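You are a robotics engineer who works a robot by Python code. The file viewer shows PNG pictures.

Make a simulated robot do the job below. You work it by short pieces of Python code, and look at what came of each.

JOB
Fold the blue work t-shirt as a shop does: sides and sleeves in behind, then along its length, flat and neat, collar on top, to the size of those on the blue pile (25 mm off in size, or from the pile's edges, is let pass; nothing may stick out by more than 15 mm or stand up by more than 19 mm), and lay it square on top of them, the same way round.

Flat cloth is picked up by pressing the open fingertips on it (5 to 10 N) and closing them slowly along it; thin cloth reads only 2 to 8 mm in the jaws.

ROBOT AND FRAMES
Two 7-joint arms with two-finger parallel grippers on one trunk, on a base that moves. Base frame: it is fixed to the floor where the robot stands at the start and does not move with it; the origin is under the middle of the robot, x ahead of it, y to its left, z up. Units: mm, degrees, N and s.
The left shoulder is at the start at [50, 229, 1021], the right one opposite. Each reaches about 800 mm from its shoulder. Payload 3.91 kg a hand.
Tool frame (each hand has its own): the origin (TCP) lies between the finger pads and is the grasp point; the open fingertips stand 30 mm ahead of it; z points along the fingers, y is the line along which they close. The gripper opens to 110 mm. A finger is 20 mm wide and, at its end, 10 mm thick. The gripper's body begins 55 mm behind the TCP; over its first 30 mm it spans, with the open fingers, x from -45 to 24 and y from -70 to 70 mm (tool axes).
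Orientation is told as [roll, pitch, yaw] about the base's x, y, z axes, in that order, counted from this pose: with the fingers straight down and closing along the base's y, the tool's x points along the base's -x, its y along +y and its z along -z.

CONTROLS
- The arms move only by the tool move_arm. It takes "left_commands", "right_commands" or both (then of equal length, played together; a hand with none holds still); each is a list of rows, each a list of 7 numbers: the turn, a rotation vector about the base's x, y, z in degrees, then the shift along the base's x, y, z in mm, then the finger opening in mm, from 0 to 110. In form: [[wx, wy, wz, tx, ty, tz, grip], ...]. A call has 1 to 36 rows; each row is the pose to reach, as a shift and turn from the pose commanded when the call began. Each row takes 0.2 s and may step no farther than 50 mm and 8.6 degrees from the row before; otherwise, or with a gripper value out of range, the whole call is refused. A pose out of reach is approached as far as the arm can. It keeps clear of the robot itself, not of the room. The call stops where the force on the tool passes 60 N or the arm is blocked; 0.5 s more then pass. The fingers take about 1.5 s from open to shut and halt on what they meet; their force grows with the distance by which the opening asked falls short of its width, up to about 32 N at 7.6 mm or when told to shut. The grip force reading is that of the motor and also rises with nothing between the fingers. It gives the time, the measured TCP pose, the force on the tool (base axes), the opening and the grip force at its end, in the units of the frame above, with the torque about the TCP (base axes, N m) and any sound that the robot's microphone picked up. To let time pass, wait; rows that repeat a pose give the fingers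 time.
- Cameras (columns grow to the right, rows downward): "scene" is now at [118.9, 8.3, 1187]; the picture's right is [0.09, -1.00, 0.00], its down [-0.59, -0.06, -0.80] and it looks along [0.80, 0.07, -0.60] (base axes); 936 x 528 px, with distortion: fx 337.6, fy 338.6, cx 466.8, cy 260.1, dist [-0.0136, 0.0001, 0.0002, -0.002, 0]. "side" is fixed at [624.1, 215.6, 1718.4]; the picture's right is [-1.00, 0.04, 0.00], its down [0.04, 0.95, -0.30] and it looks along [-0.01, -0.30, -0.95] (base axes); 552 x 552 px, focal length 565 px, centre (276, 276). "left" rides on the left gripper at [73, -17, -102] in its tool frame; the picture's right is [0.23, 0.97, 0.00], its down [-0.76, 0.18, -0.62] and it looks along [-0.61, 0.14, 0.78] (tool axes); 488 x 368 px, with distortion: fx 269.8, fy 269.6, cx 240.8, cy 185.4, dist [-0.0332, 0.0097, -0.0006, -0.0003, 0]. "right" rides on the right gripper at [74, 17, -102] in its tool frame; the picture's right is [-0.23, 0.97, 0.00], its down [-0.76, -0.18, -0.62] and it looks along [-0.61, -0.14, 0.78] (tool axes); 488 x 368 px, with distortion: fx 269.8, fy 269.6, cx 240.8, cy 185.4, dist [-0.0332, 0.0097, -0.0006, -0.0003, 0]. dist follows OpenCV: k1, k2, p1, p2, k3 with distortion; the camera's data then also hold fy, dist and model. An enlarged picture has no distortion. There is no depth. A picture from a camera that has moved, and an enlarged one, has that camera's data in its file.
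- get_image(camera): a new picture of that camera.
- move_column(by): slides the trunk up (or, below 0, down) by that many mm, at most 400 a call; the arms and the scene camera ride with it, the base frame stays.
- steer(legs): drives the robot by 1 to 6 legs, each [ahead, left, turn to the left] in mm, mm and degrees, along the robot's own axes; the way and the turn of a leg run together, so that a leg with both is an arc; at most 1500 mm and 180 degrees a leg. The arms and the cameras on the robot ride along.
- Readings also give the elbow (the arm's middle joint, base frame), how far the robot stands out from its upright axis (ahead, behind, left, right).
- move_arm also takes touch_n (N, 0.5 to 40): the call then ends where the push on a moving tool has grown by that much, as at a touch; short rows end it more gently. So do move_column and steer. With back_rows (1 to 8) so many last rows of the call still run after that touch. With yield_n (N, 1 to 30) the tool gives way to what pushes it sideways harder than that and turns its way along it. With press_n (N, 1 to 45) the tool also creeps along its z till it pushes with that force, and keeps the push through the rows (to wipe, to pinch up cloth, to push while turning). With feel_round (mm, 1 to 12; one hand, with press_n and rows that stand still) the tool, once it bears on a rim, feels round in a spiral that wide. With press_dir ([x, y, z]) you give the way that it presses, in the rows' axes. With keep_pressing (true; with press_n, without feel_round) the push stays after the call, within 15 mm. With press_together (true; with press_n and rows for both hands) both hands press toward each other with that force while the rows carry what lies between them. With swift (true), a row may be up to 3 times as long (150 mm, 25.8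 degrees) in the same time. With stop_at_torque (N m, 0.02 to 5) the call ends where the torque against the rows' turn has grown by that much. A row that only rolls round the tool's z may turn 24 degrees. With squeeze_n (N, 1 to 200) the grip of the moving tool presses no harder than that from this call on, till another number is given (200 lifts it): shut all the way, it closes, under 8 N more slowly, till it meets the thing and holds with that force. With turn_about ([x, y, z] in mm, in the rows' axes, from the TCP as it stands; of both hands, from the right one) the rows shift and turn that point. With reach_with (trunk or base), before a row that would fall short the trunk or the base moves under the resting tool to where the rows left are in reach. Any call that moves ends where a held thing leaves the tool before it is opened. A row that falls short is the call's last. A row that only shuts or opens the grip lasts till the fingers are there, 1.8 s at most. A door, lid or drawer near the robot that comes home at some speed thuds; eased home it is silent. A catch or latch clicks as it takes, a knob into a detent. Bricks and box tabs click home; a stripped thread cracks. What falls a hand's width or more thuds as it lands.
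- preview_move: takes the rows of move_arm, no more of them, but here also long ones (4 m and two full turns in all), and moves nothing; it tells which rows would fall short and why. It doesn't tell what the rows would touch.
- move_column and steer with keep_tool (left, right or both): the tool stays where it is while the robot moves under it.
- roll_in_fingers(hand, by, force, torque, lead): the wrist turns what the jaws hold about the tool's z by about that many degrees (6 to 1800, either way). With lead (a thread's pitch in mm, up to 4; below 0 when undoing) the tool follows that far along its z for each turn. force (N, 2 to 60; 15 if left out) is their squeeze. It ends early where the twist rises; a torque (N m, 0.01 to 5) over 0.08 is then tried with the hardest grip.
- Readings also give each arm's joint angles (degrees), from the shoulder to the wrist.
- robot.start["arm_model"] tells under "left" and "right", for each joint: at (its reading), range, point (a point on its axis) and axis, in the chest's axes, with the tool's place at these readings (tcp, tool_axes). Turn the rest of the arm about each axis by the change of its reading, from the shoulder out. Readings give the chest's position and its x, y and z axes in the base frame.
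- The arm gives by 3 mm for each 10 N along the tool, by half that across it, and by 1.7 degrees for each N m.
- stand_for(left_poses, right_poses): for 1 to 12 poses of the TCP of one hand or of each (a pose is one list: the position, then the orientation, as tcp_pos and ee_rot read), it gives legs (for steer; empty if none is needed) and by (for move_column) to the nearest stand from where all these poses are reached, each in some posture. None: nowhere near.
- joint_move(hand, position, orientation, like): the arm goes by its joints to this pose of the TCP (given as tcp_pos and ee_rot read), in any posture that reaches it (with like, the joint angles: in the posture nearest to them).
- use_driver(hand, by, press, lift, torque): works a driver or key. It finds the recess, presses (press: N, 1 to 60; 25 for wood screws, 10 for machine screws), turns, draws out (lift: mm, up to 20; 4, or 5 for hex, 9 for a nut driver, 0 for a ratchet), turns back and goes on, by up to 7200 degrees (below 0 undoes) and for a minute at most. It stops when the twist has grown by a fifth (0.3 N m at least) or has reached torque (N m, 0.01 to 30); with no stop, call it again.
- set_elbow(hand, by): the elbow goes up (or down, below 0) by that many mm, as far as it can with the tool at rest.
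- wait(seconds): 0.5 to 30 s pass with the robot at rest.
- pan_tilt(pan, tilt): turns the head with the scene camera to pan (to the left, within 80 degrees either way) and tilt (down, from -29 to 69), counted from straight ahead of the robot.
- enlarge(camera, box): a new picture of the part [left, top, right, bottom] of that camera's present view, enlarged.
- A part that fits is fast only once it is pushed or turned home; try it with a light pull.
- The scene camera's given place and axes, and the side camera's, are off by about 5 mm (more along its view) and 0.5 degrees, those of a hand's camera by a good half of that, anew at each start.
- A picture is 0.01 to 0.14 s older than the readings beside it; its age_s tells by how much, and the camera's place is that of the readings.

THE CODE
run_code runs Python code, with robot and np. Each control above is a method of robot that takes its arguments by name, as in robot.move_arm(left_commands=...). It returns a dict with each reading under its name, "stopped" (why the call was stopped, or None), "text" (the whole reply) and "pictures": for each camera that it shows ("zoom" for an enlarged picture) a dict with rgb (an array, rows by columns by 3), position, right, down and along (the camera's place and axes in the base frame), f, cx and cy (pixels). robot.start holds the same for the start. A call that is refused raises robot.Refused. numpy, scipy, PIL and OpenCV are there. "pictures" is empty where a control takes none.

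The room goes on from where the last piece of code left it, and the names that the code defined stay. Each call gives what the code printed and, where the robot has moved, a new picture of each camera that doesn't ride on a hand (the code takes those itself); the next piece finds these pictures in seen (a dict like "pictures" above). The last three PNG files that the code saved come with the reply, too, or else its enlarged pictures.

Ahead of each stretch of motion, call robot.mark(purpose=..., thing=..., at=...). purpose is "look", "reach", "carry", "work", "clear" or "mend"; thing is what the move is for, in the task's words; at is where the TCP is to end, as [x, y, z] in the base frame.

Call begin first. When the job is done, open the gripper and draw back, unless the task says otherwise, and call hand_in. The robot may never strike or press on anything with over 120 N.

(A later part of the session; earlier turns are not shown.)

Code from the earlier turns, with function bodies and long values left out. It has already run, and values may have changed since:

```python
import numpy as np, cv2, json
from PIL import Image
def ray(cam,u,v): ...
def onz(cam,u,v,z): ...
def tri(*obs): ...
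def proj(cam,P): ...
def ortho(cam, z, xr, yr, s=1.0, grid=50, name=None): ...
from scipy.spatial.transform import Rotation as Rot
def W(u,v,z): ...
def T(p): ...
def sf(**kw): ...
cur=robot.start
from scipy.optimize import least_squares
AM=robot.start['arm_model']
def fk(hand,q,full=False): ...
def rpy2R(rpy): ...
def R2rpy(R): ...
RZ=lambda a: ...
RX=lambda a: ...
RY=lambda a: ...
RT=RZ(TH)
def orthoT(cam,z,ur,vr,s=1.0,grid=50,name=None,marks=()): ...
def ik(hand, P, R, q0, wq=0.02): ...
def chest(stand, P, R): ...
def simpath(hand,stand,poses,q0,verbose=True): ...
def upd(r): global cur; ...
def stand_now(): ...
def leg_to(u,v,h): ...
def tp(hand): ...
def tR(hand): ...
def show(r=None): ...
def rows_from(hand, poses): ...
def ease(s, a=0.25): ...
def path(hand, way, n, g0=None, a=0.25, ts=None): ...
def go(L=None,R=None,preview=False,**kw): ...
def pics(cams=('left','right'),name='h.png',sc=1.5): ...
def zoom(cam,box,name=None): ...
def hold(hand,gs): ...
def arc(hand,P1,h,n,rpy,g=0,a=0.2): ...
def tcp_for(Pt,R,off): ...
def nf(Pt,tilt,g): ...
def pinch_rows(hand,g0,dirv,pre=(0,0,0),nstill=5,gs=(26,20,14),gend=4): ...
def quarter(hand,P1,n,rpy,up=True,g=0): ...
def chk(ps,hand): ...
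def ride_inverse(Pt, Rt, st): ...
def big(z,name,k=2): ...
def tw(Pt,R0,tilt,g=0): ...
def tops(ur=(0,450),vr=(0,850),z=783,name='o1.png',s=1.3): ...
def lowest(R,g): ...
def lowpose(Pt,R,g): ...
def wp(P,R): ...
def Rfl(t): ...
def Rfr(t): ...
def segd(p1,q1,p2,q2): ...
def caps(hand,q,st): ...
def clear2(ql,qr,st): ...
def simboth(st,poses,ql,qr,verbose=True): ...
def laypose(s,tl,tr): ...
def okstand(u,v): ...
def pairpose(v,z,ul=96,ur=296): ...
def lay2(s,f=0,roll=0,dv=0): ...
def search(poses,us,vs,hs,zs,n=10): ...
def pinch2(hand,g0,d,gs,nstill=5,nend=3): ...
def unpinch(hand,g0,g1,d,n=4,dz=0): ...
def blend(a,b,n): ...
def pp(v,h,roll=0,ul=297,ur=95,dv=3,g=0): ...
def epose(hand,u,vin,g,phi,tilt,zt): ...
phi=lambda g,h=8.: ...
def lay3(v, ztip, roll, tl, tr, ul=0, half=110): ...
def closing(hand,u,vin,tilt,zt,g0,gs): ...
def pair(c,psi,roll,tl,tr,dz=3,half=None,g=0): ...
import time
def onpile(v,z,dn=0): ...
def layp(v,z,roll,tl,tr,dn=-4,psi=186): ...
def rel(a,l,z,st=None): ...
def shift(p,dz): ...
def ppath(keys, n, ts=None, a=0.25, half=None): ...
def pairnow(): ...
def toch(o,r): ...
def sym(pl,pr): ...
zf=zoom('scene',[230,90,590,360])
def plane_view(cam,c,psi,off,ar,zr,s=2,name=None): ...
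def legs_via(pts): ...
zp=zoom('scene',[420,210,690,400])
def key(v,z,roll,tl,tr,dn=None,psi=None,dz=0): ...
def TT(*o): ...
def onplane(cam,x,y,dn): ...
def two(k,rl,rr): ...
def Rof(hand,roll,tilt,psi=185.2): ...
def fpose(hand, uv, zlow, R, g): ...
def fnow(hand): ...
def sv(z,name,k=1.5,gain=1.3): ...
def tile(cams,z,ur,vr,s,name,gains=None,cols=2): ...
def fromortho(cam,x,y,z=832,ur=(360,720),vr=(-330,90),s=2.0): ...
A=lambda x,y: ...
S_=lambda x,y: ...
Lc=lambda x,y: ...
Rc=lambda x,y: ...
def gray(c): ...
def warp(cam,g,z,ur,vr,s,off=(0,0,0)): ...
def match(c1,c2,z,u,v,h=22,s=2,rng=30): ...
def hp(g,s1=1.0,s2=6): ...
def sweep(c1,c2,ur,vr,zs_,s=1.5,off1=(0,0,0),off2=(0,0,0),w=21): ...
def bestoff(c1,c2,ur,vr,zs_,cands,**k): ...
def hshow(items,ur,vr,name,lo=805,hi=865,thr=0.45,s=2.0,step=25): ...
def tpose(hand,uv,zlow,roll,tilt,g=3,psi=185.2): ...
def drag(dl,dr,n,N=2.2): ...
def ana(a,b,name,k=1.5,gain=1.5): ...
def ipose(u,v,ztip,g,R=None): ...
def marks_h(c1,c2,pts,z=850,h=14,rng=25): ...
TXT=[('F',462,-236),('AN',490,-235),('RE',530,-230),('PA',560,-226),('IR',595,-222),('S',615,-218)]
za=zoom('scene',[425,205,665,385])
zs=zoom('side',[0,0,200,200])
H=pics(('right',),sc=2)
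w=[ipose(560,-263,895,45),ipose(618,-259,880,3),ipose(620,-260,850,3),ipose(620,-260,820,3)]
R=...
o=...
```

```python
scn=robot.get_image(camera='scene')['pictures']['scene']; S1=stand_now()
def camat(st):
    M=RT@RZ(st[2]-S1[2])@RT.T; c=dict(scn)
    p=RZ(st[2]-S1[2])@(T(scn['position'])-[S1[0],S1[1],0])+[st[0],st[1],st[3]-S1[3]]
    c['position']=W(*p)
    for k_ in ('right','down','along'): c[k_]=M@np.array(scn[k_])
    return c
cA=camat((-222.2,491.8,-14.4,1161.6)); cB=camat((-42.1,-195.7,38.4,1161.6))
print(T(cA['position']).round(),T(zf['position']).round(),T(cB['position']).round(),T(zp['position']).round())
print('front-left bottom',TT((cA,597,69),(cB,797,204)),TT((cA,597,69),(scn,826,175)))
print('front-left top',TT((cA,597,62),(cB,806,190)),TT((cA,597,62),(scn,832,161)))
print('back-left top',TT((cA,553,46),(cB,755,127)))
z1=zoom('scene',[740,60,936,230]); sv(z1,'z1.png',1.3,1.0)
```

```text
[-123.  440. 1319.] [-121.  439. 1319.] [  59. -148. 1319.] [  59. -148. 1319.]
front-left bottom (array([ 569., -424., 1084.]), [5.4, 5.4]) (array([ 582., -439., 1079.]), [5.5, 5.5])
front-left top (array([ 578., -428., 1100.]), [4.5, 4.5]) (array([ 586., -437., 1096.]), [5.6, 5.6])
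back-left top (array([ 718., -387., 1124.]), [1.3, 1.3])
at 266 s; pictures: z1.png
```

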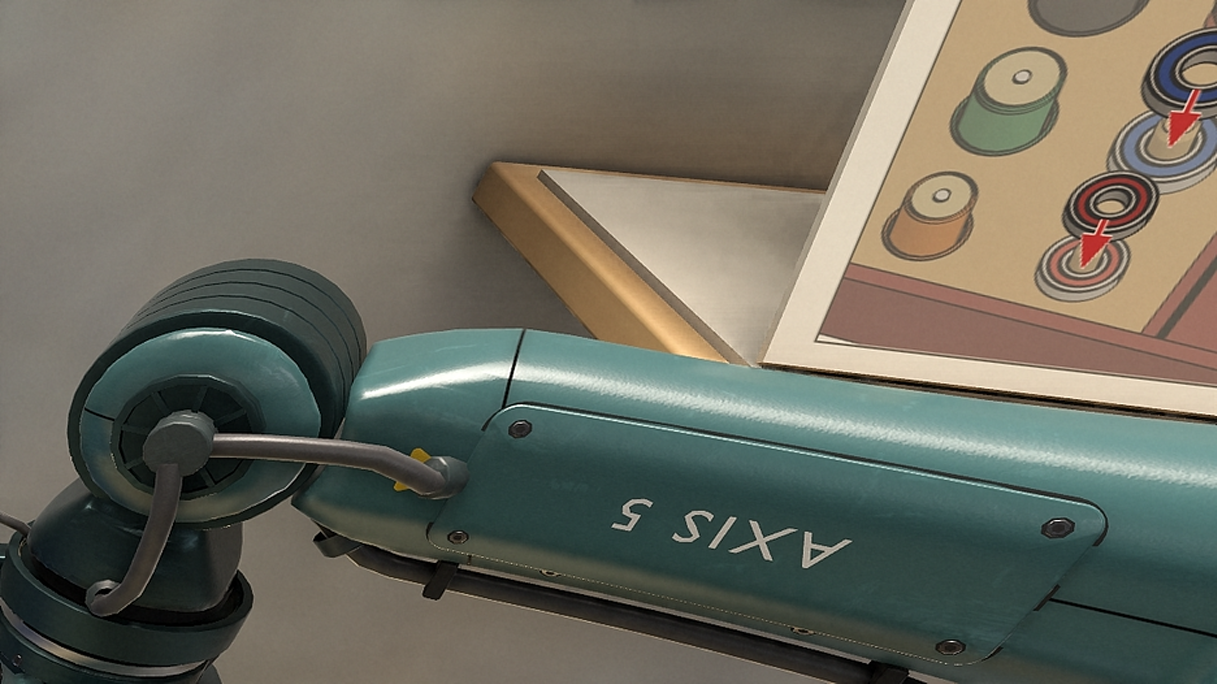

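```python
print([T(onz(cB,x,y,1123)).round() for x,y in ((755,127),(806,190),(890,203))],[T(onz(cB,x,y,1128)).round() for x,y in ((813,187),)])
BOX=[(np.array([515,-900,1095.]),np.array([740,-385,1128.])),(np.array([530,-900,1120.]),np.array([740,-400,1400.]))]
def boxd(p): return min(np.linalg.norm(np.maximum(np.maximum(lo-p,p-hi),0)) for lo,hi in BOX)
def shelfclear(q,st):
    best=(1e9,'')
    for k_,(p,q_,r) in caps('right',q,st).items():
        d=min(boxd(p+(q_-p)*t_) for t_ in np.linspace(0,1,25))-r
        if d<best[0]: best=(round(d),k_)
    return best
def ik_elb(P,R,q0,ez,st):
    Pc,Rc_=chest(st,P,R); lo=np.array(AM['right']['range'])[:,0]+2; hi=np.array(AM['right']['range'])[:,1]-2
    def f(q):
        p,r,pts=fk('right',q,True); return np.r_[p-Pc,200*Rot.from_matrix(r@Rc_.T).as_rotvec(),0.05*(pts[3][2]+st[3]-ez),0.002*(q-q0)]
    s=least_squares(f,np.clip(q0,lo+1e-3,hi-1e-3),bounds=(lo,hi)); return s.x,np.linalg.norm(s.fun[:6])
q0=np.array(cur['right_joint angles']); print('now',shelfclear(q0,S1))
for roll in (0,15,25):
  Rr_=RZ(4.7)@RX(-roll)@rpy2R((0,0,-90))
  for ez in (1130,1200,1240,1300):
    o=[]
    for u,zt in ((489,897),(620,880),(620,820)):
        p=ipose(u,-262,zt,3,Rr_); q,e=ik_elb(p[0],p[1],q0,ez,S1); o.append((round(e),shelfclear(q,S1),caps('right',q,S1)['fore'][0].round().astype(int).tolist(),int(q[2]),int(q[5])))
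    print(roll,ez,o)
```

```text
[array([ 717., -387., 1123.]), array([ 514., -395., 1123.]), array([ 516., -475., 1123.])] [array([ 513., -398., 1128.])]
now (22, 'fore')
0 1130 [(0, (24, 'fore'), [379, -542, 1130], -107, 87), (0, (-39, 'fore'), [417, -482, 1130], -103, 84), (0, (-35, 'fore'), [423, -470, 1130], -116, 72)]
0 1200 [(0, (26, 'fore'), [378, -536, 1170], -144, 79), (0, (-15, 'fore'), [416, -460, 1198], -144, 69), (0, (-28, 'fore'), [426, -447, 1177], -144, 61)]
0 1240 [(0, (26, 'fore'), [378, -536, 1171], -144, 79), (0, (-15, 'fore'), [416, -460, 1198], -144, 69), (0, (-28, 'fore'), [426, -447, 1177], -144, 61)]
0 1300 [(0, (26, 'fore'), [378, -536, 1171], -144, 79), (0, (-15, 'fore'), [416, -460, 1198], -144, 69), (0, (-28, 'fore'), [426, -447, 1177], -144, 61)]
15 1130 [(0, (29, 'fore'), [410, -496, 1130], -100, 100), (0, (-15, 'fore'), [434, -442, 1130], -102, 94), (0, (-12, 'fore'), [438, -428, 1130], -116, 82)]
15 1200 [(0, (40, 'fore'), [406, -481, 1200], -139, 86), (0, (13, 'fore'), [430, -416, 1200], -141, 78), (0, (6, 'fore'), [439, -397, 1182], -144, 69)]
15 1240 [(0, (44, 'fore'), [404, -476, 1213], -144, 83), (0, (19, 'fore'), [429, -411, 1208], -144, 76), (0, (6, 'fore'), [439, -397, 1182], -144, 69)]
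15 1300 [(0, (45, 'fore'), [404, -476, 1213], -144, 83), (0, (19, 'fore'), [429, -411, 1208], -144, 76), (0, (6, 'fore'), [439, -397, 1182], -144, 69)]
25 1130 [(0, (28, 'fore'), [426, -463, 1130], -101, 108), (0, (-1, 'fore'), [442, -412, 1130], -105, 100), (0, (5, 'fore'), [446, -394, 1130], -119, 88)]
25 1200 [(0, (43, 'fore'), [421, -445, 1200], -134, 93), (0, (33, 'fore'), [437, -381, 1200], -141, 84), (0, (29, 'fore'), [444, -361, 1178], -144, 75)]
25 1240 [(0, (56, 'upper'), [416, -432, 1228], -144, 87), (0, (39, 'fore'), [435, -376, 1207], -144, 82), (0, (29, 'fore'), [444, -362, 1178], -144, 75)]
25 1300 [(0, (56, 'upper'), [416, -431, 1228], -144, 87), (0, (39, 'fore'), [435, -376, 1207], -144, 82), (0, (29, 'fore'), [444, -362, 1178], -144, 75)]
at 266 s; pictures: none, as the robot has not moved
```

```python
for roll in (0,20,30,34):
  Rr_=RZ(4.7)@RX(-roll)@rpy2R((0,0,-90))
  for ez in (980,1030,1130,1190):
    o=[]
    for u,zt in ((489,885),(620,875),(620,820)):
        p=ipose(u,-262,zt,3,Rr_); q,e=ik_elb(p[0],p[1],q0,ez,S1); o.append((round(e),shelfclear(q,S1),caps('right',q,S1)['fore'][0].round().astype(int).tolist(),int(q[2]),int(q[5])))
    print(roll,ez,o)
  print('  cam low',round(caps('right',q,S1)['cam'][1][2]-22))
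```

```text
0 980 [(0, (37, 'fore'), [368, -514, 993], -10, 112), (0, (18, 'fore'), [404, -442, 988], -18, 112), (0, (45, 'fore'), [395, -453, 980], -23, 103)]
0 1030 [(0, (30, 'fore'), [373, -529, 1030], -20, 105), (0, (-7, 'fore'), [410, -468, 1030], -37, 103), (0, (17, 'fore'), [407, -474, 1030], -47, 93)]
0 1130 [(0, (24, 'fore'), [379, -541, 1130], -110, 85), (0, (-39, 'fore'), [418, -482, 1130], -104, 83), (0, (-35, 'fore'), [423, -470, 1130], -116, 72)]
0 1190 [(0, (25, 'fore'), [379, -535, 1168], -144, 77), (0, (-21, 'fore'), [417, -463, 1190], -141, 70), (0, (-28, 'fore'), [426, -447, 1177], -144, 61)]
  cam low 940
20 980 [(0, (32, 'fore'), [415, -480, 1075], -69, 112), (0, (13, 'fore'), [431, -423, 1047], -57, 112), (0, (65, 'fore'), [415, -410, 990], -40, 112)]
20 1030 [(0, (32, 'fore'), [415, -480, 1075], -69, 112), (0, (12, 'fore'), [431, -423, 1047], -57, 112), (0, (35, 'fore'), [427, -422, 1030], -60, 105)]
20 1130 [(0, (29, 'fore'), [419, -478, 1130], -103, 102), (0, (-8, 'fore'), [439, -427, 1130], -104, 96), (0, (-3, 'fore'), [442, -411, 1130], -117, 85)]
20 1190 [(0, (37, 'fore'), [417, -464, 1190], -134, 89), (0, (15, 'fore'), [436, -404, 1190], -137, 83), (0, (18, 'fore'), [441, -379, 1181], -144, 72)]
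  cam low 904
30 980 [(0, (25, 'upper'), [432, -448, 1110], -95, 112), (0, (12, 'fore'), [442, -401, 1074], -78, 112), (0, (56, 'fore'), [429, -392, 1018], -60, 112)]
30 1030 [(0, (25, 'upper'), [432, -447, 1110], -95, 112), (0, (11, 'fore'), [442, -401, 1074], -78, 112), (0, (46, 'fore'), [433, -394, 1030], -66, 110)]
30 1130 [(0, (24, 'upper'), [433, -444, 1130], -105, 109), (0, (7, 'fore'), [445, -395, 1130], -108, 101), (0, (10, 'upper'), [448, -375, 1130], -121, 90)]
30 1190 [(0, (39, 'fore'), [430, -426, 1190], -131, 96), (0, (37, 'upper'), [441, -367, 1190], -139, 87), (0, (35, 'upper'), [445, -344, 1173], -144, 79)]
  cam low 881
34 980 [(0, (20, 'upper'), [437, -432, 1122], -102, 112), (0, (13, 'upper'), [445, -389, 1084], -85, 112), (0, (47, 'upper'), [434, -382, 1028], -68, 112)]
34 1030 [(0, (20, 'upper'), [437, -432, 1123], -102, 112), (0, (13, 'upper'), [445, -389, 1084], -85, 112), (0, (45, 'upper'), [435, -382, 1030], -69, 112)]
34 1130 [(0, (20, 'upper'), [437, -431, 1130], -106, 111), (0, (10, 'upper'), [447, -382, 1130], -110, 103), (0, (13, 'upper'), [449, -359, 1130], -124, 92)]
34 1190 [(0, (38, 'upper'), [434, -410, 1190], -131, 98), (0, (44, 'upper'), [441, -350, 1190], -141, 89), (0, (39, 'upper'), [446, -330, 1168], -144, 81)]
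  cam low 871
at 266 s; pictures: none, as the robot has not moved
```

```python
for st in ((-120,-196,38.4),(-140,-196,38.4),(-125,-150,38.4),(-110,-130,38.4),(-140,-130,38.4)):
  st4=np.array([*st,S1[3]])
  for roll in (0,12):
    Rr_=RZ(4.7)@RX(-roll)@rpy2R((0,0,-90)); o=[]
    for u,v,zt in ((450,-265,890),(530,-262,885),(620,-260,875),(620,-260,820),(620,-170,825)):
        p=ipose(u,v,zt,3,Rr_); q,e=ik_elb(p[0],p[1],q0,1125,st4); o.append((round(e),shelfclear(q,st4)[0],int(q[3])))
    print(st,roll,o)
```

```text
(-120, -196, 38.4) 0 [(0, 68, 106), (0, 23, 85), (0, 8, 52), (0, 15, 49), (0, 86, 38)]
(-120, -196, 38.4) 12 [(0, 82, 104), (0, 45, 83), (0, 39, 49), (0, 48, 46), (0, 138, 27)]
(-140, -196, 38.4) 0 [(0, 72, 101), (0, 30, 79), (0, 24, 41), (0, 34, 37), (0, 121, 18)]
(-140, -196, 38.4) 12 [(0, 89, 99), (0, 54, 77), (0, 59, 37), (0, 74, 33), (7, 163, 8)]
(-125, -150, 38.4) 0 [(0, 76, 106), (0, 33, 85), (0, 20, 52), (0, 27, 49), (0, 92, 42)]
(-125, -150, 38.4) 12 [(0, 93, 106), (0, 56, 84), (0, 50, 51), (0, 58, 48), (0, 132, 36)]
(-110, -130, 38.4) 0 [(0, 77, 110), (0, 33, 90), (0, 15, 59), (0, 21, 57), (0, 77, 52)]
(-110, -130, 38.4) 12 [(0, 94, 110), (0, 55, 90), (0, 43, 59), (0, 49, 57), (0, 104, 49)]
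(-140, -130, 38.4) 0 [(0, 81, 103), (0, 40, 81), (0, 35, 44), (0, 44, 41), (0, 114, 35)]
(-140, -130, 38.4) 12 [(0, 102, 103), (0, 67, 81), (0, 67, 44), (0, 77, 41), (0, 158, 29)]
at 266 s; pictures: none, as the robot has not moved
```

```python
legs=legs_via([(-138,-168,38.4)]); print(legs)
robot.mark(purpose='reach',thing='fold end of the blue work t-shirt (far half)',at=[float(x) for x in W(620,-255,905)])
r=upd(robot.steer(legs=legs)); show(); S1=stand_now()
R14=RZ(4.7)@RX(-14)@rpy2R((0,0,-90))
w=[ipose(520,-252,892,40,R14),ipose(619,-262,880,3,R14)]
R=path('right',w,12,a=0.3)
q=np.array(cur['right_joint angles']); cl=[]
for p in R+[ipose(620,-263,850,3,R14),ipose(620,-263,821,3,R14)]:
    q,e=ik('right',*chest(S1,p[0],p[1]),q); cl.append(shelfclear(q,S1)[0])
print(cl,chk(R,'right'))
t=go(None,R+[ipose(620,-263,821,3,R14)],preview=True)
if 'every row' in t and min(cl)>35:
    go(None,R); print('shelf',shelfclear(np.array(cur['right_joint angles']),stand_now()))
    za=zoom('scene',[425,180,665,360]); H=pics(('right',),sc=2); sv(za,'z1.png',1.5,1.3)
```

```text
[[-58.0, 81.3, -0.0]]
t 267.4 stopped None stand [-135.9 -168.3   38.7 1118.2]
left tcp [257.3 166.  974.5] rpy [ -0.1   8.1 169.7] F [-0.2 -0.1  0. ] open 2.7 gf 0.0 elb [ -51.  263. 1217.] q [ 110.   14. -112.   80.  -69.   70.   12.]
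right tcp [ 395.1 -244.3  925.5] rpy [  0.    0.5 -85.3] F [-0.1 -0.1  0. ] open 106.4 gf 0.2 elb [ 277. -523. 1133.] q [ 114.   83. -116.  116.  -88.   86.  -24.]
[117, 111, 101, 89, 79, 72, 66, 60, 57, 58, 61, 62, 63, 67] (np.float64(26.7), np.float64(3.1))
every row is in reach
t 270.4 stopped None stand [-136.3 -168.3   38.7 1118.2]
left tcp [256.8 166.1 974.5] rpy [ -0.1   8.1 169.7] F [ 0.  -0.4  0.2] open 2.7 gf 0.0 elb [ -51.  263. 1217.] q [ 110.   14. -112.   80.  -69.   70.   12.]
right tcp [ 618.2 -254.   909. ] rpy [ -0.2 -14.  -85.3] F [-0.1  0.   0. ] open 4.0 gf 0.1 elb [ 352. -347. 1136.] q [  97.   47. -114.   43.  -85.   87.  -62.]
["right joints allow a turn about the tool's z of: [230.0, -110.0]", 'stops so far: 1']
shelf (66, 'fore')
at 270 s; pictures: scene, side, h.png, z1.png
```

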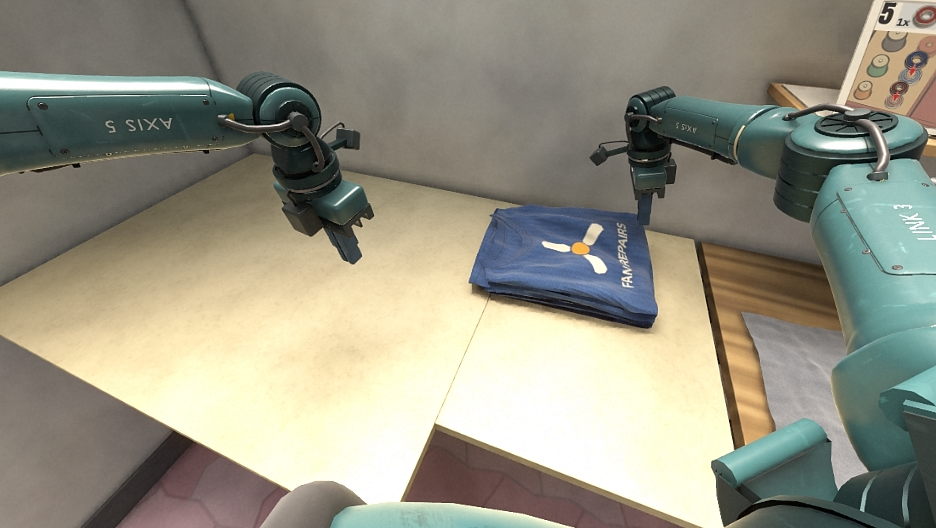

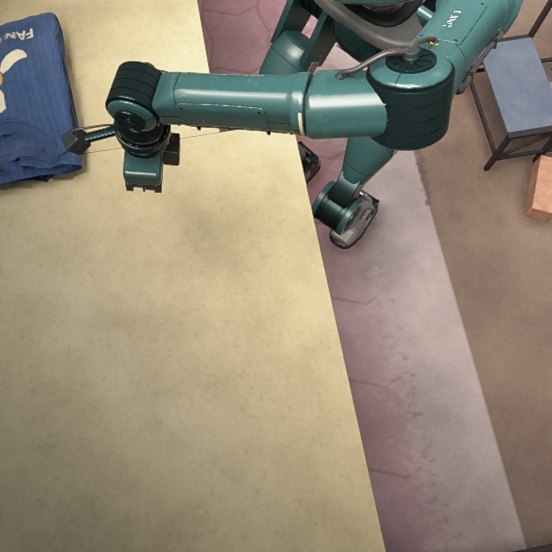

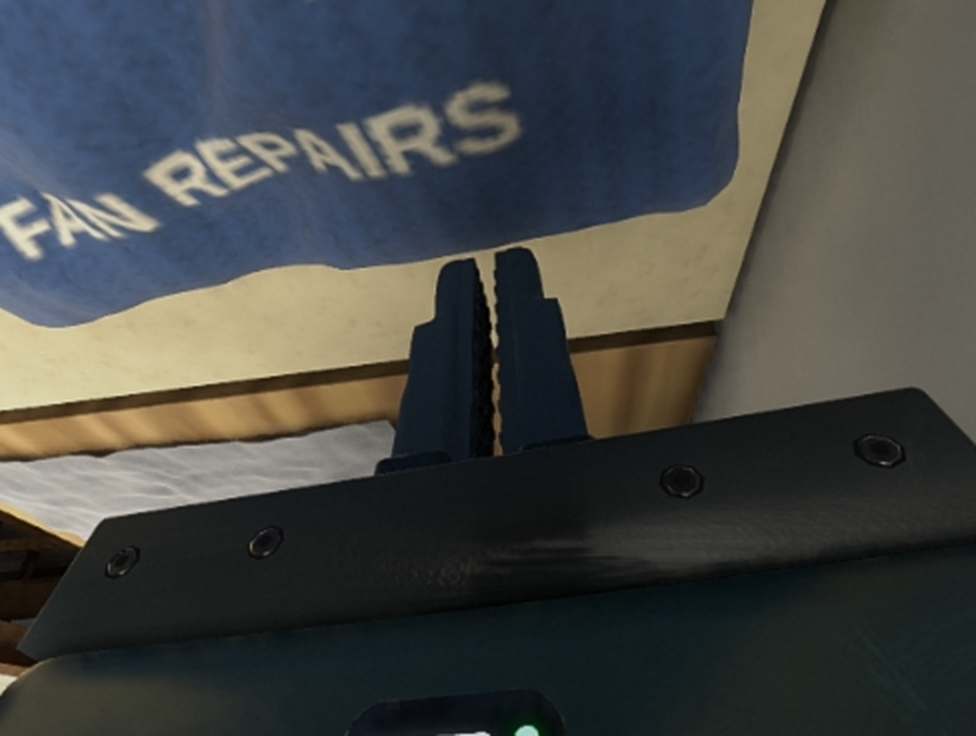

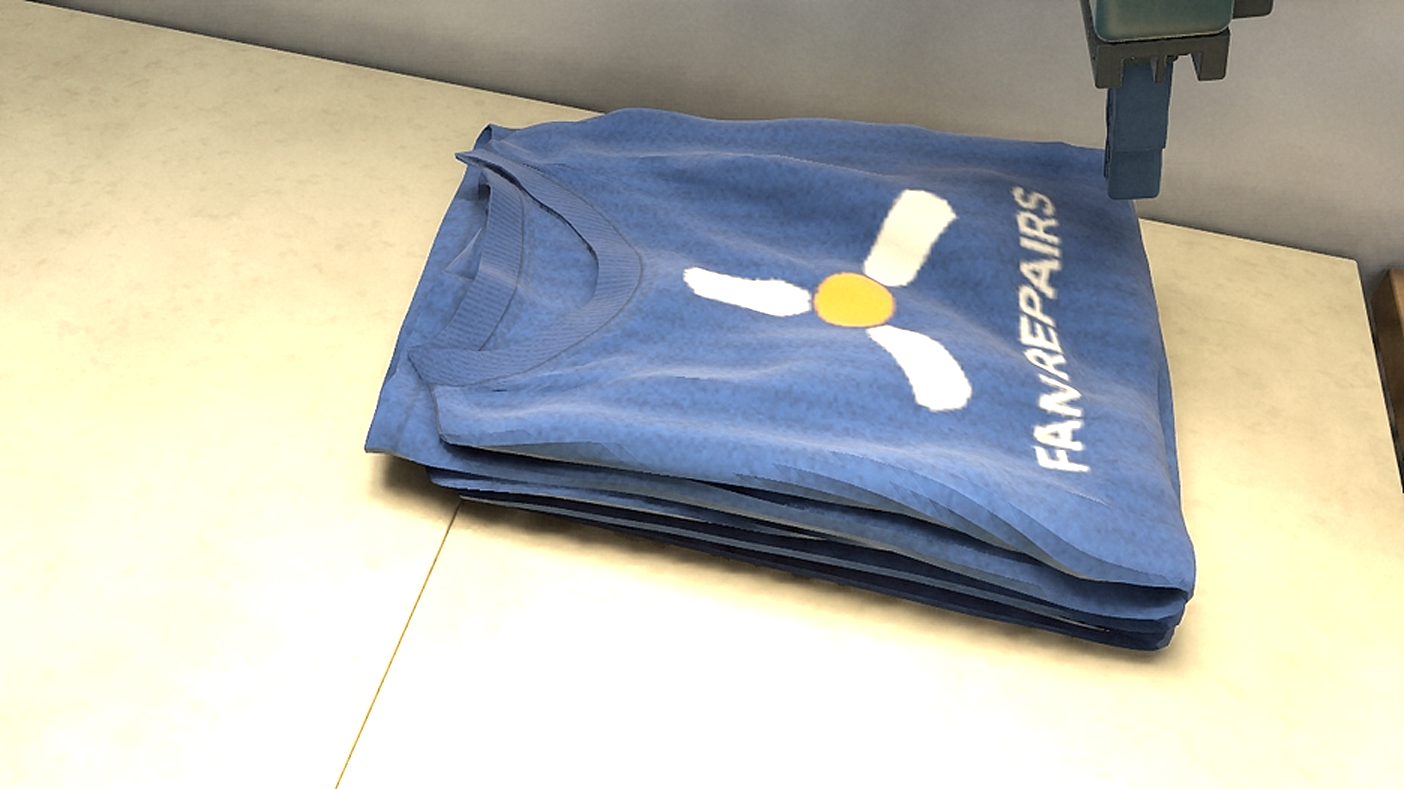

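```python
print([T(onz(H['right'],x/2,y/2,838)).round() for x,y in ((350,268),(560,232),(700,207),(738,170),(750,20))])
Hr0=H['right']
R=path('right',[ipose(621,-263,852,3,R14),ipose(621,-264,821,3,R14)],8,g0=3,a=0.3)
R+=[ipose(621,-264,821,g,R14) for g in (14,28,42,56,70,84,98,106,106,106)]+[ipose(621,-264,z,106,R14) for z in (827,840,858)]+[ipose(618,-258,878,106,R14),ipose(612,-245,892,106,R14),ipose(608,-238,897,106,R14)]
print(chk(R,'right')); t=go(None,R,preview=True)
if 'every row' in t:
    robot.mark(purpose='work',thing='fold end of the blue work t-shirt (press flat)',at=[float(x) for x in W(*R[-1][0])])
    go(None,R); print('shelf',shelfclear(np.array(cur['right_joint angles']),stand_now()))
    za=zoom('scene',[455,190,675,340]); zs=zoom('side',[0,0,200,200]); H=pics(('right',),sc=2); sv(za,'z1.png',1.6,1.3)
    marks_h(za,H['right'],[('F',468,-240),('AN',495,-240),('RE',540,-234),('PA',570,-230),('IR',605,-226),('S',625,-222)],z=835)
    print('side'); marks_h(za,zs,[('F',466,-238),('A',484,-238),('blade',485,-180)],z=845,h=12,rng=35)
```

```text
[array([ 569., -283.,  838.]), array([ 646., -281.,  838.]), array([ 694., -279.,  838.]), array([ 704., -266.,  838.]), array([ 697., -221.,  838.])]
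(np.float64(21.1), np.float64(0.1))
every row is in reach
t 277.1 stopped None stand [-136.3 -168.3   38.7 1118. ]
left tcp [256.8 166.1 974.5] rpy [ -0.1   8.1 169.7] F [-0.  -0.3  0.1] open 2.7 gf 0.2 elb [ -51.  263. 1217.] q [ 110.   14. -112.   80.  -69.   70.   12.]
right tcp [ 607.1 -231.4  926.1] rpy [  0.3 -14.  -85.3] F [-0.  -0.1  0. ] open 105.6 gf 0.0 elb [ 351. -346. 1150.] q [ 100.   47. -116.   48.  -84.   89.  -57.]
["right joints allow a turn about the tool's z of: [230.0, -110.0]", 'stops so far: 1']
shelf (78, 'fore')
F [ 475. -243.  830.] 2.0 0.59
AN [ 492. -240.  839.] 1.4 0.65
RE [ 542. -236.  835.] 2.4 0.8
PA [ 558. -229.  844.] 1.1 0.75
IR [ 594. -226.  844.] 2.6 0.63
S [ 618. -223.  841.] 2.6 0.7
side
F [ 475. -242.  843.] 4.9 0.91
A [ 474. -236.  855.] 1.5 0.73
blade [ 481. -182.  854.] 5.3 0.99
at 277 s; pictures: scene, side, h.png, z1.png
```

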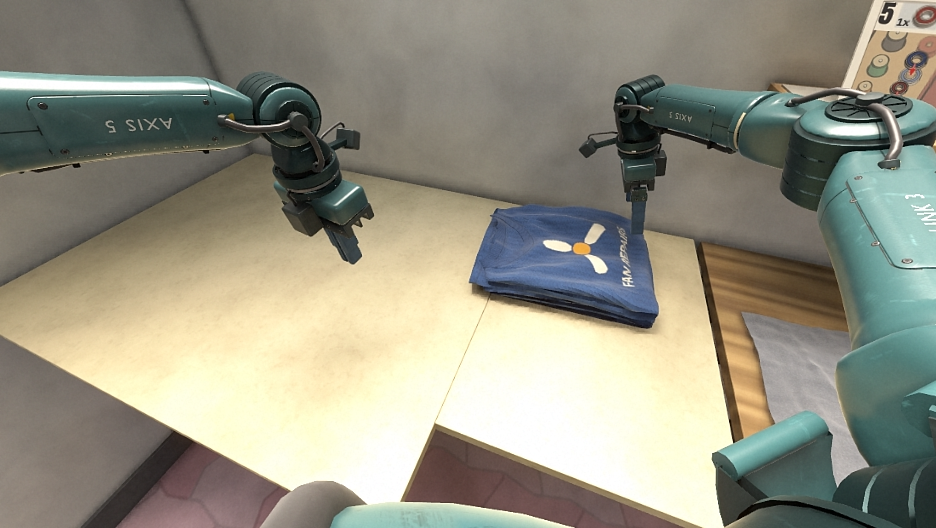

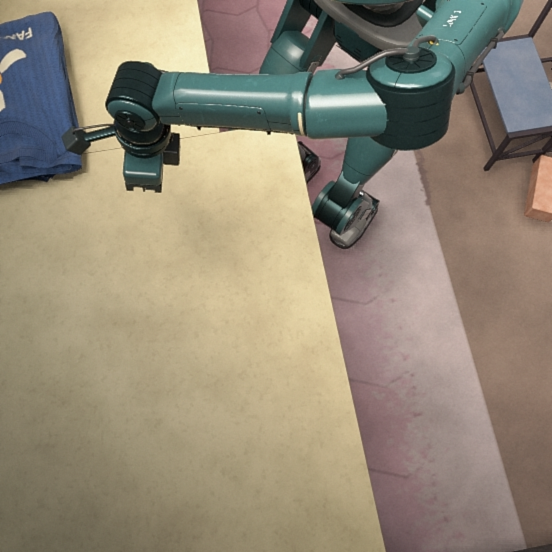

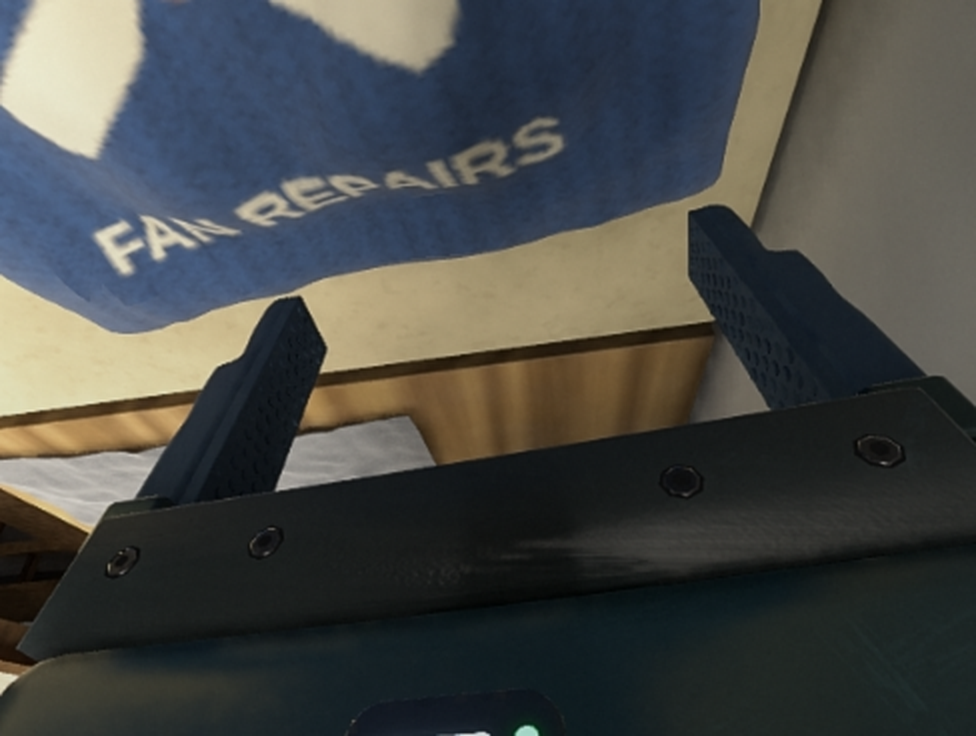

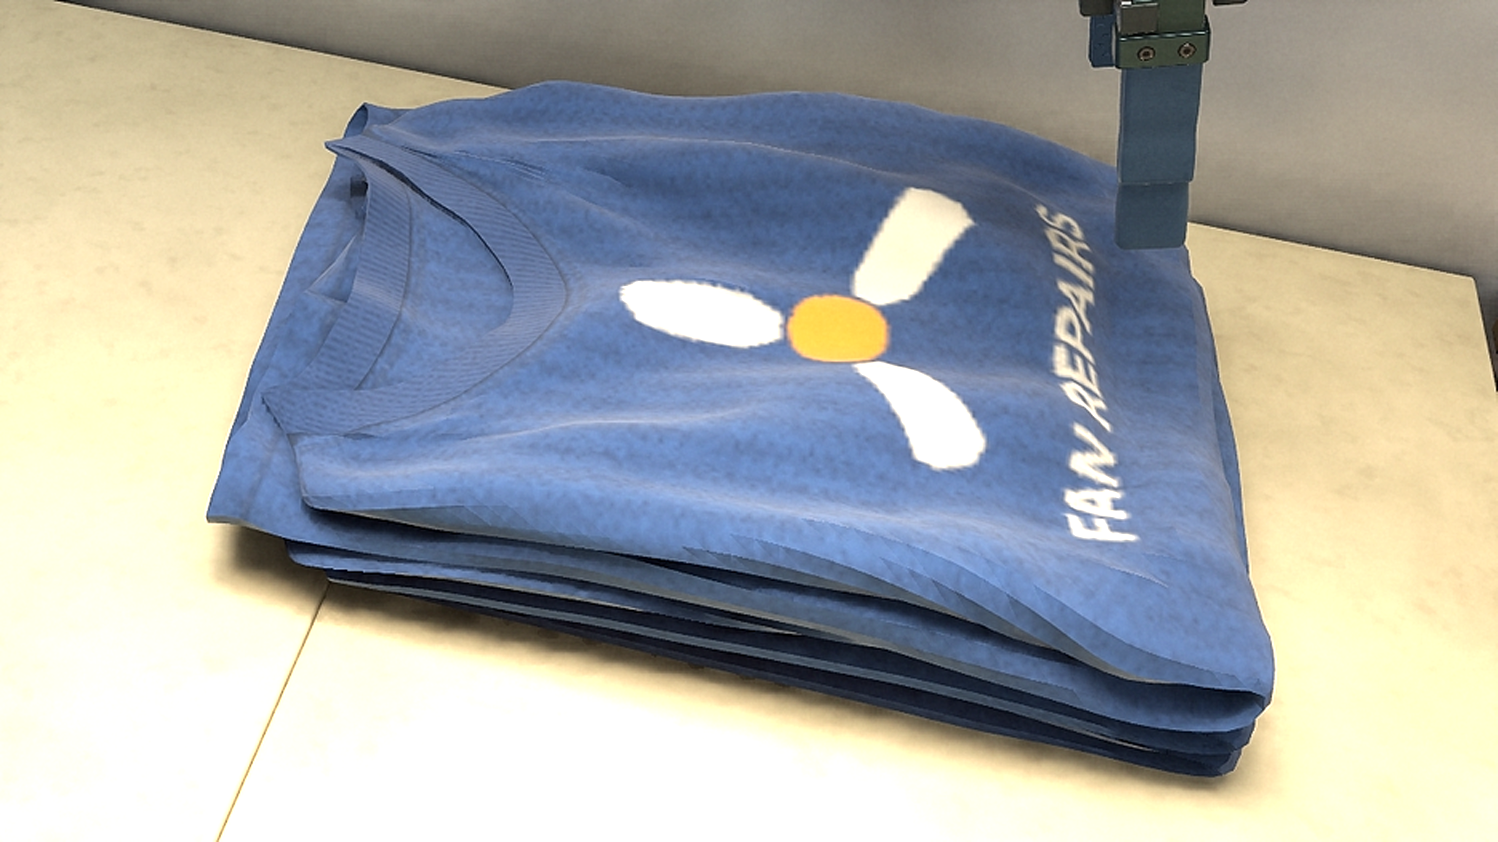

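```python
show()
zr=zoom('right',[0,0,400,190]); Hr=H['right']
tile([za,zs,Hr],845,(380,720),(-320,-60),2.2,'o1.png',[1.4,1.4,1.9],cols=3)
print(bestoff(za,zs,(420,515),(-270,-150),np.arange(820,875,2.),[(du,-11,0) for du in (0,2,4,6,8,10,12)],s=1.2))
ur=(380,710); vr=(-320,70); zs_=np.arange(805,880,1.5)
m2=sweep(za,zs,ur,vr,zs_,1.5,(-8,-4,0),(0,-15,0),w=26); m3=sweep(za,Hr,ur,vr,zs_,1.5,(-8,-4,0),(0,0,0),w=26)
hshow([('scene+right',m3),('scene+side',m2)],ur,vr,'o2.png',thr=0.5,s=2.2)
```

```text
t 277.1 stopped None stand [-136.3 -168.3   38.7 1118. ]
left tcp [256.8 166.1 974.5] rpy [ -0.1   8.1 169.7] F [-0.  -0.3  0.1] open 2.7 gf 0.2 elb [ -51.  263. 1217.] q [ 110.   14. -112.   80.  -69.   70.   12.]
right tcp [ 607.1 -231.4  926.1] rpy [  0.3 -14.  -85.3] F [-0.  -0.1  0. ] open 105.6 gf 0.0 elb [ 351. -346. 1150.] q [ 100.   47. -116.   48.  -84.   89.  -57.]
[(0.601, (8, -11, 0)), (0.569, (10, -11, 0)), (0.54, (6, -11, 0))]
at 277 s; pictures: o1.png, o2.png
```

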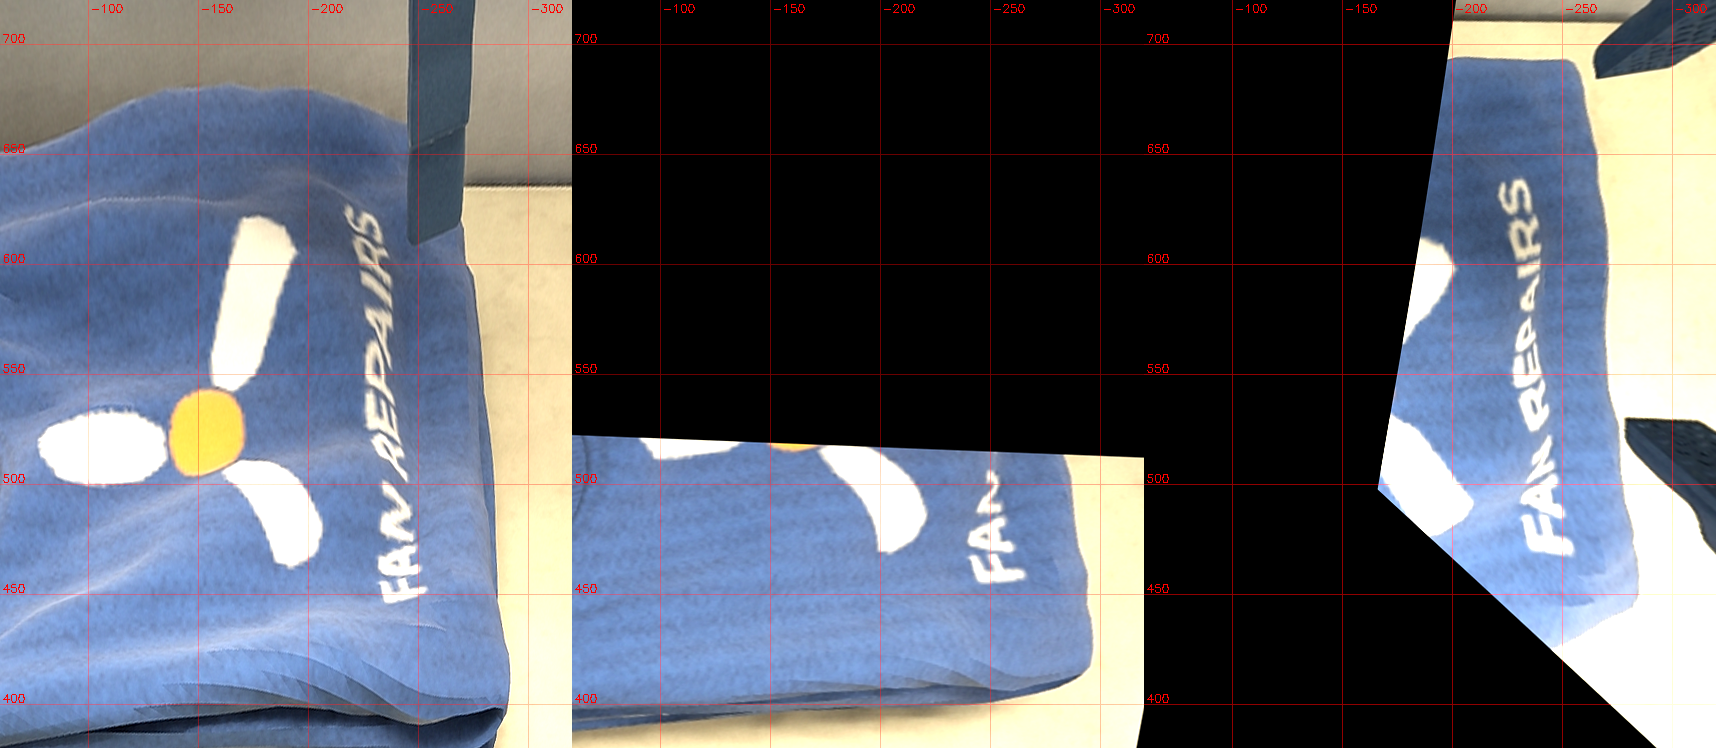

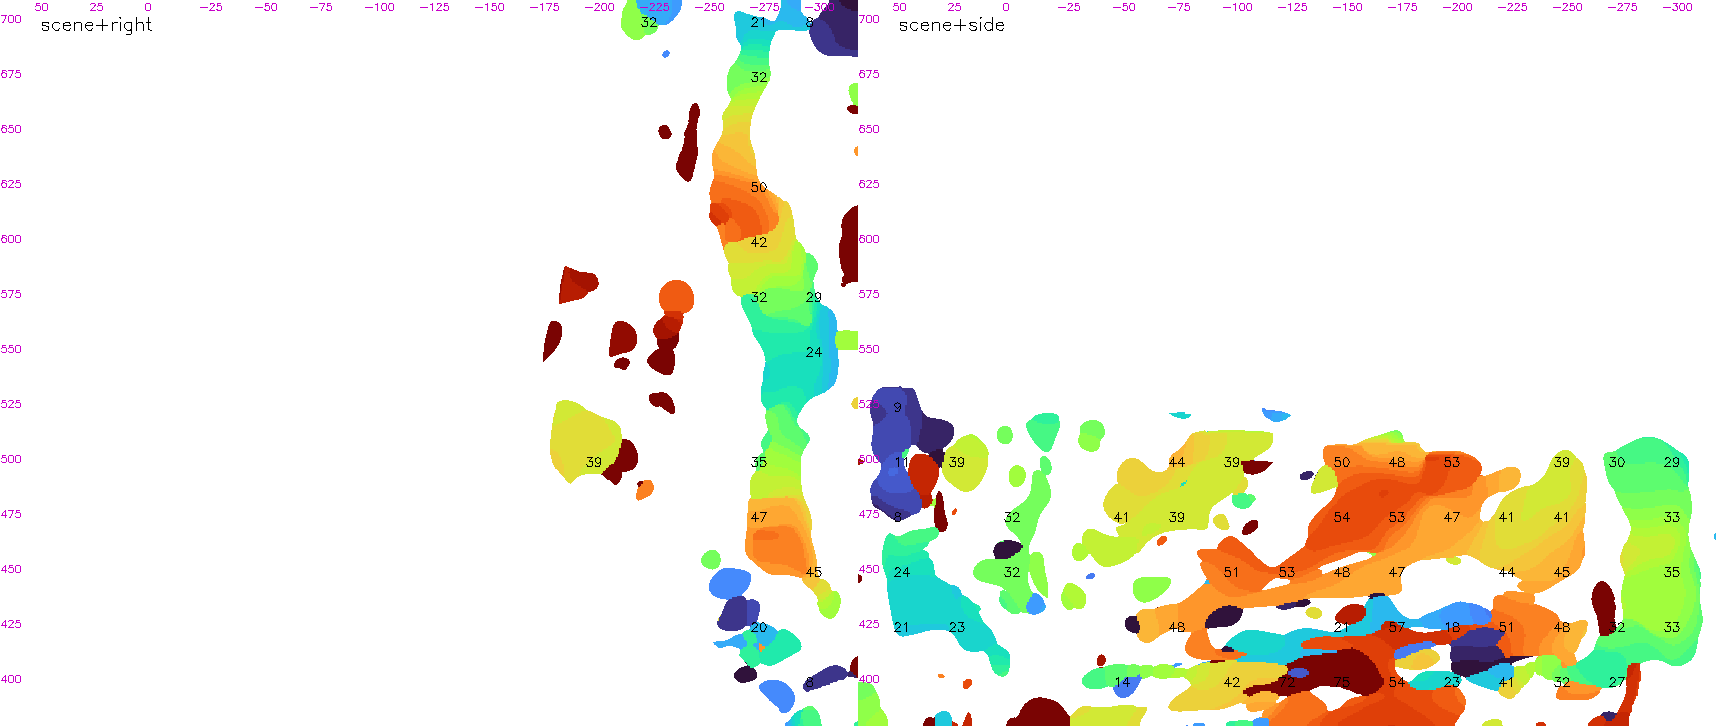

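```python
def tiles(cam='scene',zc=835,ur=(370,715),vr=(-315,75),nx=2,ny=2):
    c=robot.get_image(camera=cam)['pictures'][cam]
    pts=proj(c,np.array([W(u,v,z) for u in ur for v in vr for z in (zc-55,zc+25)])); x0,y0=pts.min(0); x1,y1=pts.max(0); out=[]
    for i in range(nx):
        for j in range(ny):
            b=[x0+(x1-x0)*i/nx-4,y0+(y1-y0)*j/ny-4,x0+(x1-x0)*(i+1)/nx+4,y0+(y1-y0)*(j+1)/ny+4]
            b=[max(b[0],0),max(b[1],0),min(b[2],c['rgb'].shape[1]),min(b[3],c['rgb'].shape[0])]
            out.append(zoom(cam,b))
    return out
def prep(cs,s1=1.0,s2=7): return [(c,np.clip(hp(gray(c)+1,s1,s2),-0.08,0.08)+10) for c in cs]
def warpm(pc,Z,ur,vr,s):
    out=None
    for c,g in pc:
        w=warp(c,g,Z,ur,vr,s); w=np.where(w>9.5,w,0)
        out=w if out is None else np.where(out>0,out,w)
    return out
def sweepm(p1,p2,ur,vr,zs_,s=2.0,sig=8,Z0=0):
    sc=[]; f=lambda x:cv2.GaussianBlur(x,(0,0),sig)
    for z in zs_:
        a=warpm(p1,z+Z0,ur,vr,s); b=warpm(p2,z+Z0,ur,vr,s); ok=(a>0)&(b>0); a=np.where(ok,a-10,0).astype(np.float32); b=np.where(ok,b-10,0).astype(np.float32)
        ma=f(a); mb=f(b); sc.append((f(a*b)-ma*mb)/np.sqrt(np.maximum((f(a*a)-ma**2)*(f(b*b)-mb**2),1e-12)))
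    sc=np.array(sc); i=np.clip(sc.argmax(0),1,len(zs_)-2); g=lambda k:np.take_along_axis(sc,(i+k)[None],0)[0]
    a,b,c=g(-1),g(0),g(1); d=np.clip(0.5*(a-c)/np.minimum(a-2*b+c,-1e-6),-1,1)
    return np.array(zs_)[i]+d*(zs_[1]-zs_[0])+Z0,b
TA=tiles()
robot.mark(purpose='look',thing='top of the folded blue work t-shirt (check how flat it lies)',at=[float(x) for x in W(*tp('right'))])
upd(robot.pan_tilt(pan=-56,tilt=42))
TB=tiles(); print(T(TA[0]['position']).round(),T(TB[0]['position']).round())
ur=(350,715); vr=(-330,90)
t0=time.time(); M=sweepm(prep(TA),prep(TB),ur,vr,np.arange(765,885,2.5),2.0,9); print(time.time()-t0)
hshow([('head stereo',M)],ur,vr,'o1.png',lo=800,hi=870,thr=0.4,s=2.6,step=20)
```

```text
[ -35. -121. 1275.] [ -33. -177. 1275.]
13.211531162261963
at 278 s; pictures: scene, side, o1.png
```

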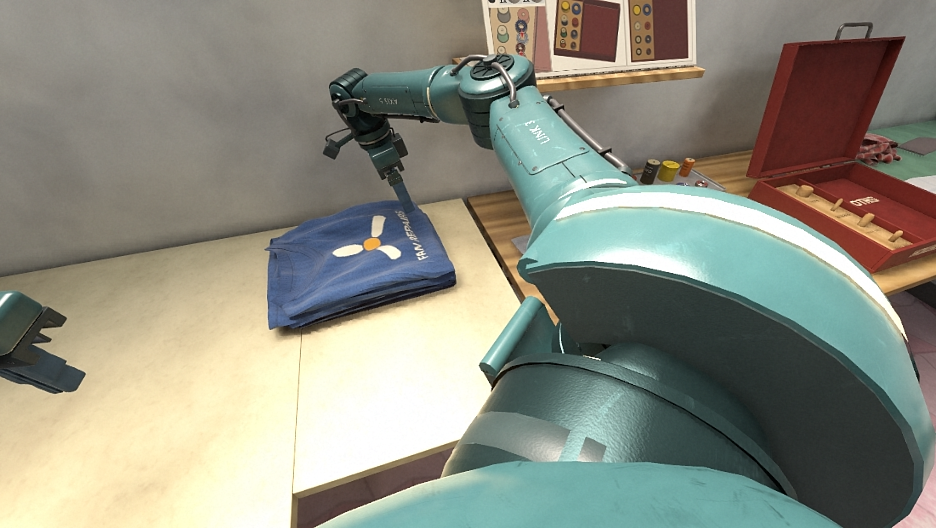

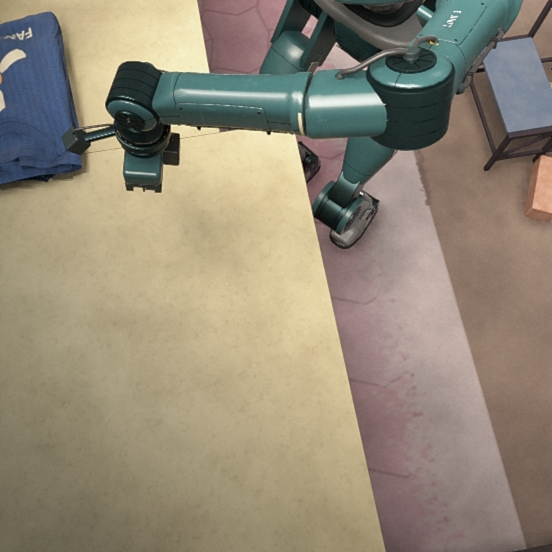

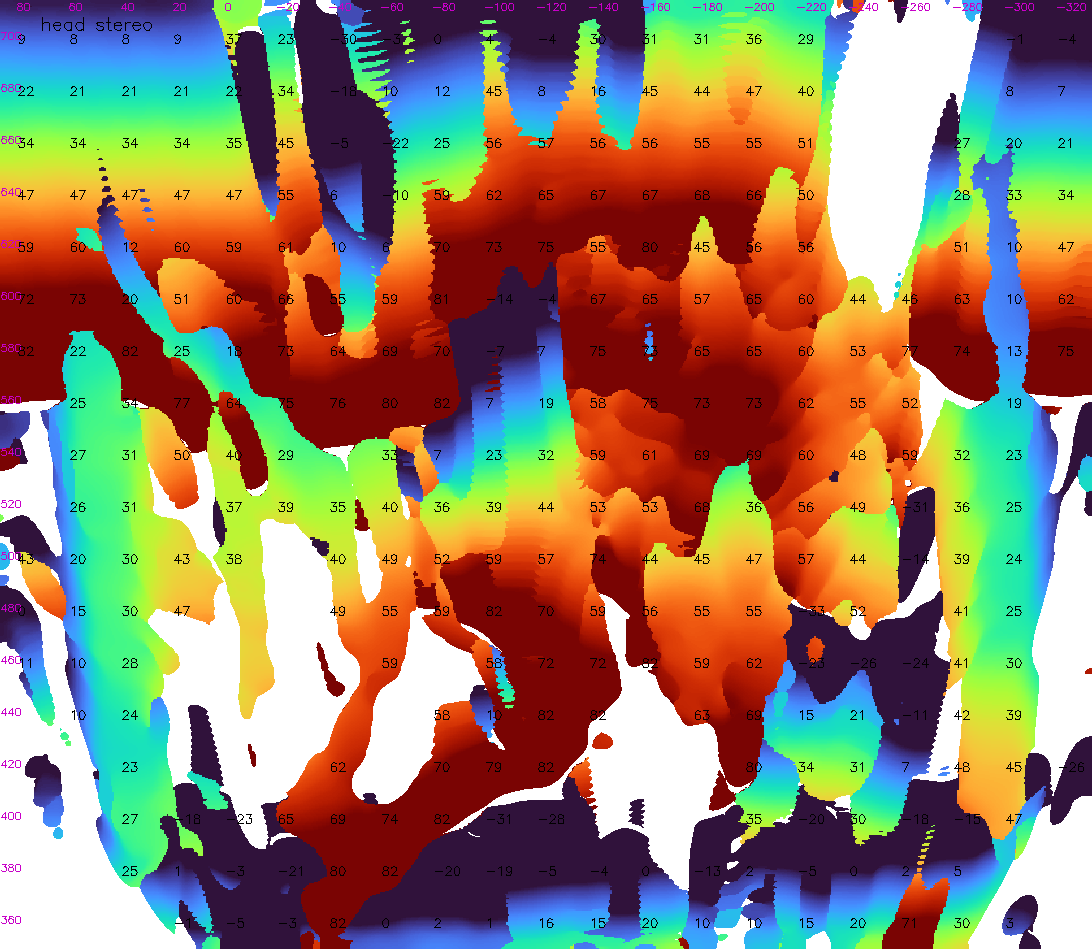

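```python
def rawm(cs,Z,ur,vr,s):
    out=None
    for c in cs:
        w=warp(c,gray(c)+1000,Z,ur,vr,s); w=np.where(w>=1000,w-999,0); out=w if out is None else np.where(out>0,out,w)
    return out
def headstereo(TA,TB,z0=840,ur=(330,740),vr=(-330,90),s=3.0,sig=9,dmax=8,sy=(-2,-1,0,1,2)):
    a=rawm(TA,z0,ur,vr,s); b=rawm(TB,z0,ur,vr,s)
    f=lambda x:cv2.GaussianBlur(x,(0,0),sig*0.8,sigmaY=sig*1.2)
    def nrm(x):
        l=np.log(np.maximum(x,1)); l=cv2.GaussianBlur(l,(0,0),1.2); g=cv2.Sobel(l,cv2.CV_32F,1,0,ksize=3); return np.clip(g,-0.08,0.08)*(cv2.erode((x>0).astype(np.uint8),np.ones((9,9)))>0)
    A,B=nrm(a).astype(np.float32),nrm(b).astype(np.float32); ds=np.arange(-dmax*s,dmax*s+1,1.0); best=None
    va=f(A*A); res={}
    for y in sy:
        sc=[]
        for d in ds:
            Bs=cv2.warpAffine(B,np.float32([[1,0,d],[0,1,y]]),B.shape[::-1],flags=cv2.INTER_LINEAR|cv2.WARP_INVERSE_MAP)
            sc.append(f(A*Bs)/np.sqrt(np.maximum(va*f(Bs*Bs),1e-14)))
        res[y]=np.array(sc)
    print({y:round(float(r.max(0)[300:900,300:1000].mean()),3) for y,r in res.items()})
    sc=np.max([r for r in res.values()],0); i=np.clip(sc.argmax(0),1,len(ds)-2); g=lambda k:np.take_along_axis(sc,(i+k)[None],0)[0]
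    p,q,r=g(-1),g(0),g(1); D=(ds[i]+np.clip(0.5*(p-r)/np.minimum(p-2*q+r,-1e-6),-1,1))/s   # B's v = A's v - D
    cA_,cB_=T(TA[0]['position']),T(TB[0]['position'])
    U,V=np.meshgrid(np.arange(ur[1],ur[0],-1/s),np.arange(vr[1],vr[0],-1/s),indexing='ij')
    bv=cA_[1]-cB_[1]-(cA_[0]-cB_[0])*(V-cA_[1])/(U-cA_[0])
    t=bv/(bv-D)   # fraction along A's ray (1 = plane)
    P=cA_+t[...,None]*(np.stack([U,V,np.full_like(U,z0)],-1)-cA_)
    return P,q,a
def gridup(P,q,ur,vr,thr=0.5,c=4,off=(8,4,0)):
    p=P[q>thr]+off; iu=((ur[1]-p[:,0])/c).astype(int); iv=((vr[1]-p[:,1])/c).astype(int); nu,nv=int((ur[1]-ur[0])/c),int((vr[1]-vr[0])/c)
    ok=(iu>=0)&(iu<nu)&(iv>=0)&(iv<nv); k=iu[ok]*nv+iv[ok]; z=p[ok,2]; o=np.lexsort((z,k)); k,z=k[o],z[o]
    uk,st,cn=np.unique(k,return_index=True,return_counts=True); Z=np.zeros(nu*nv); C=np.zeros(nu*nv); Z[uk]=z[st+cn//2]; C[uk]=cn>20
    return Z.reshape(nu,nv),C.reshape(nu,nv)
P,q,a_=headstereo(TA,TB)
Zi=P[...,2]; im=cv2.applyColorMap(np.clip((Zi-800)/70*255,0,255).astype(np.uint8),cv2.COLORMAP_TURBO)[...,::-1].copy(); im[q<0.45]=255
Image.fromarray((0.6*im+0.6*a_[...,None]).clip(0,255).astype(np.uint8)).save('o2.png')
G=gridup(P,q,(350,714),(-330,90),0.45); hshow([('head stereo',G)],(350,714),(-330,90),'o1.png',lo=800,hi=870,thr=0.5,s=2.6,step=20)
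```

```text
{-2: 0.541, -1: 0.497, 0: 0.465, 1: 0.442, 2: 0.425}
at 278 s; pictures: o2.png, o1.png
```

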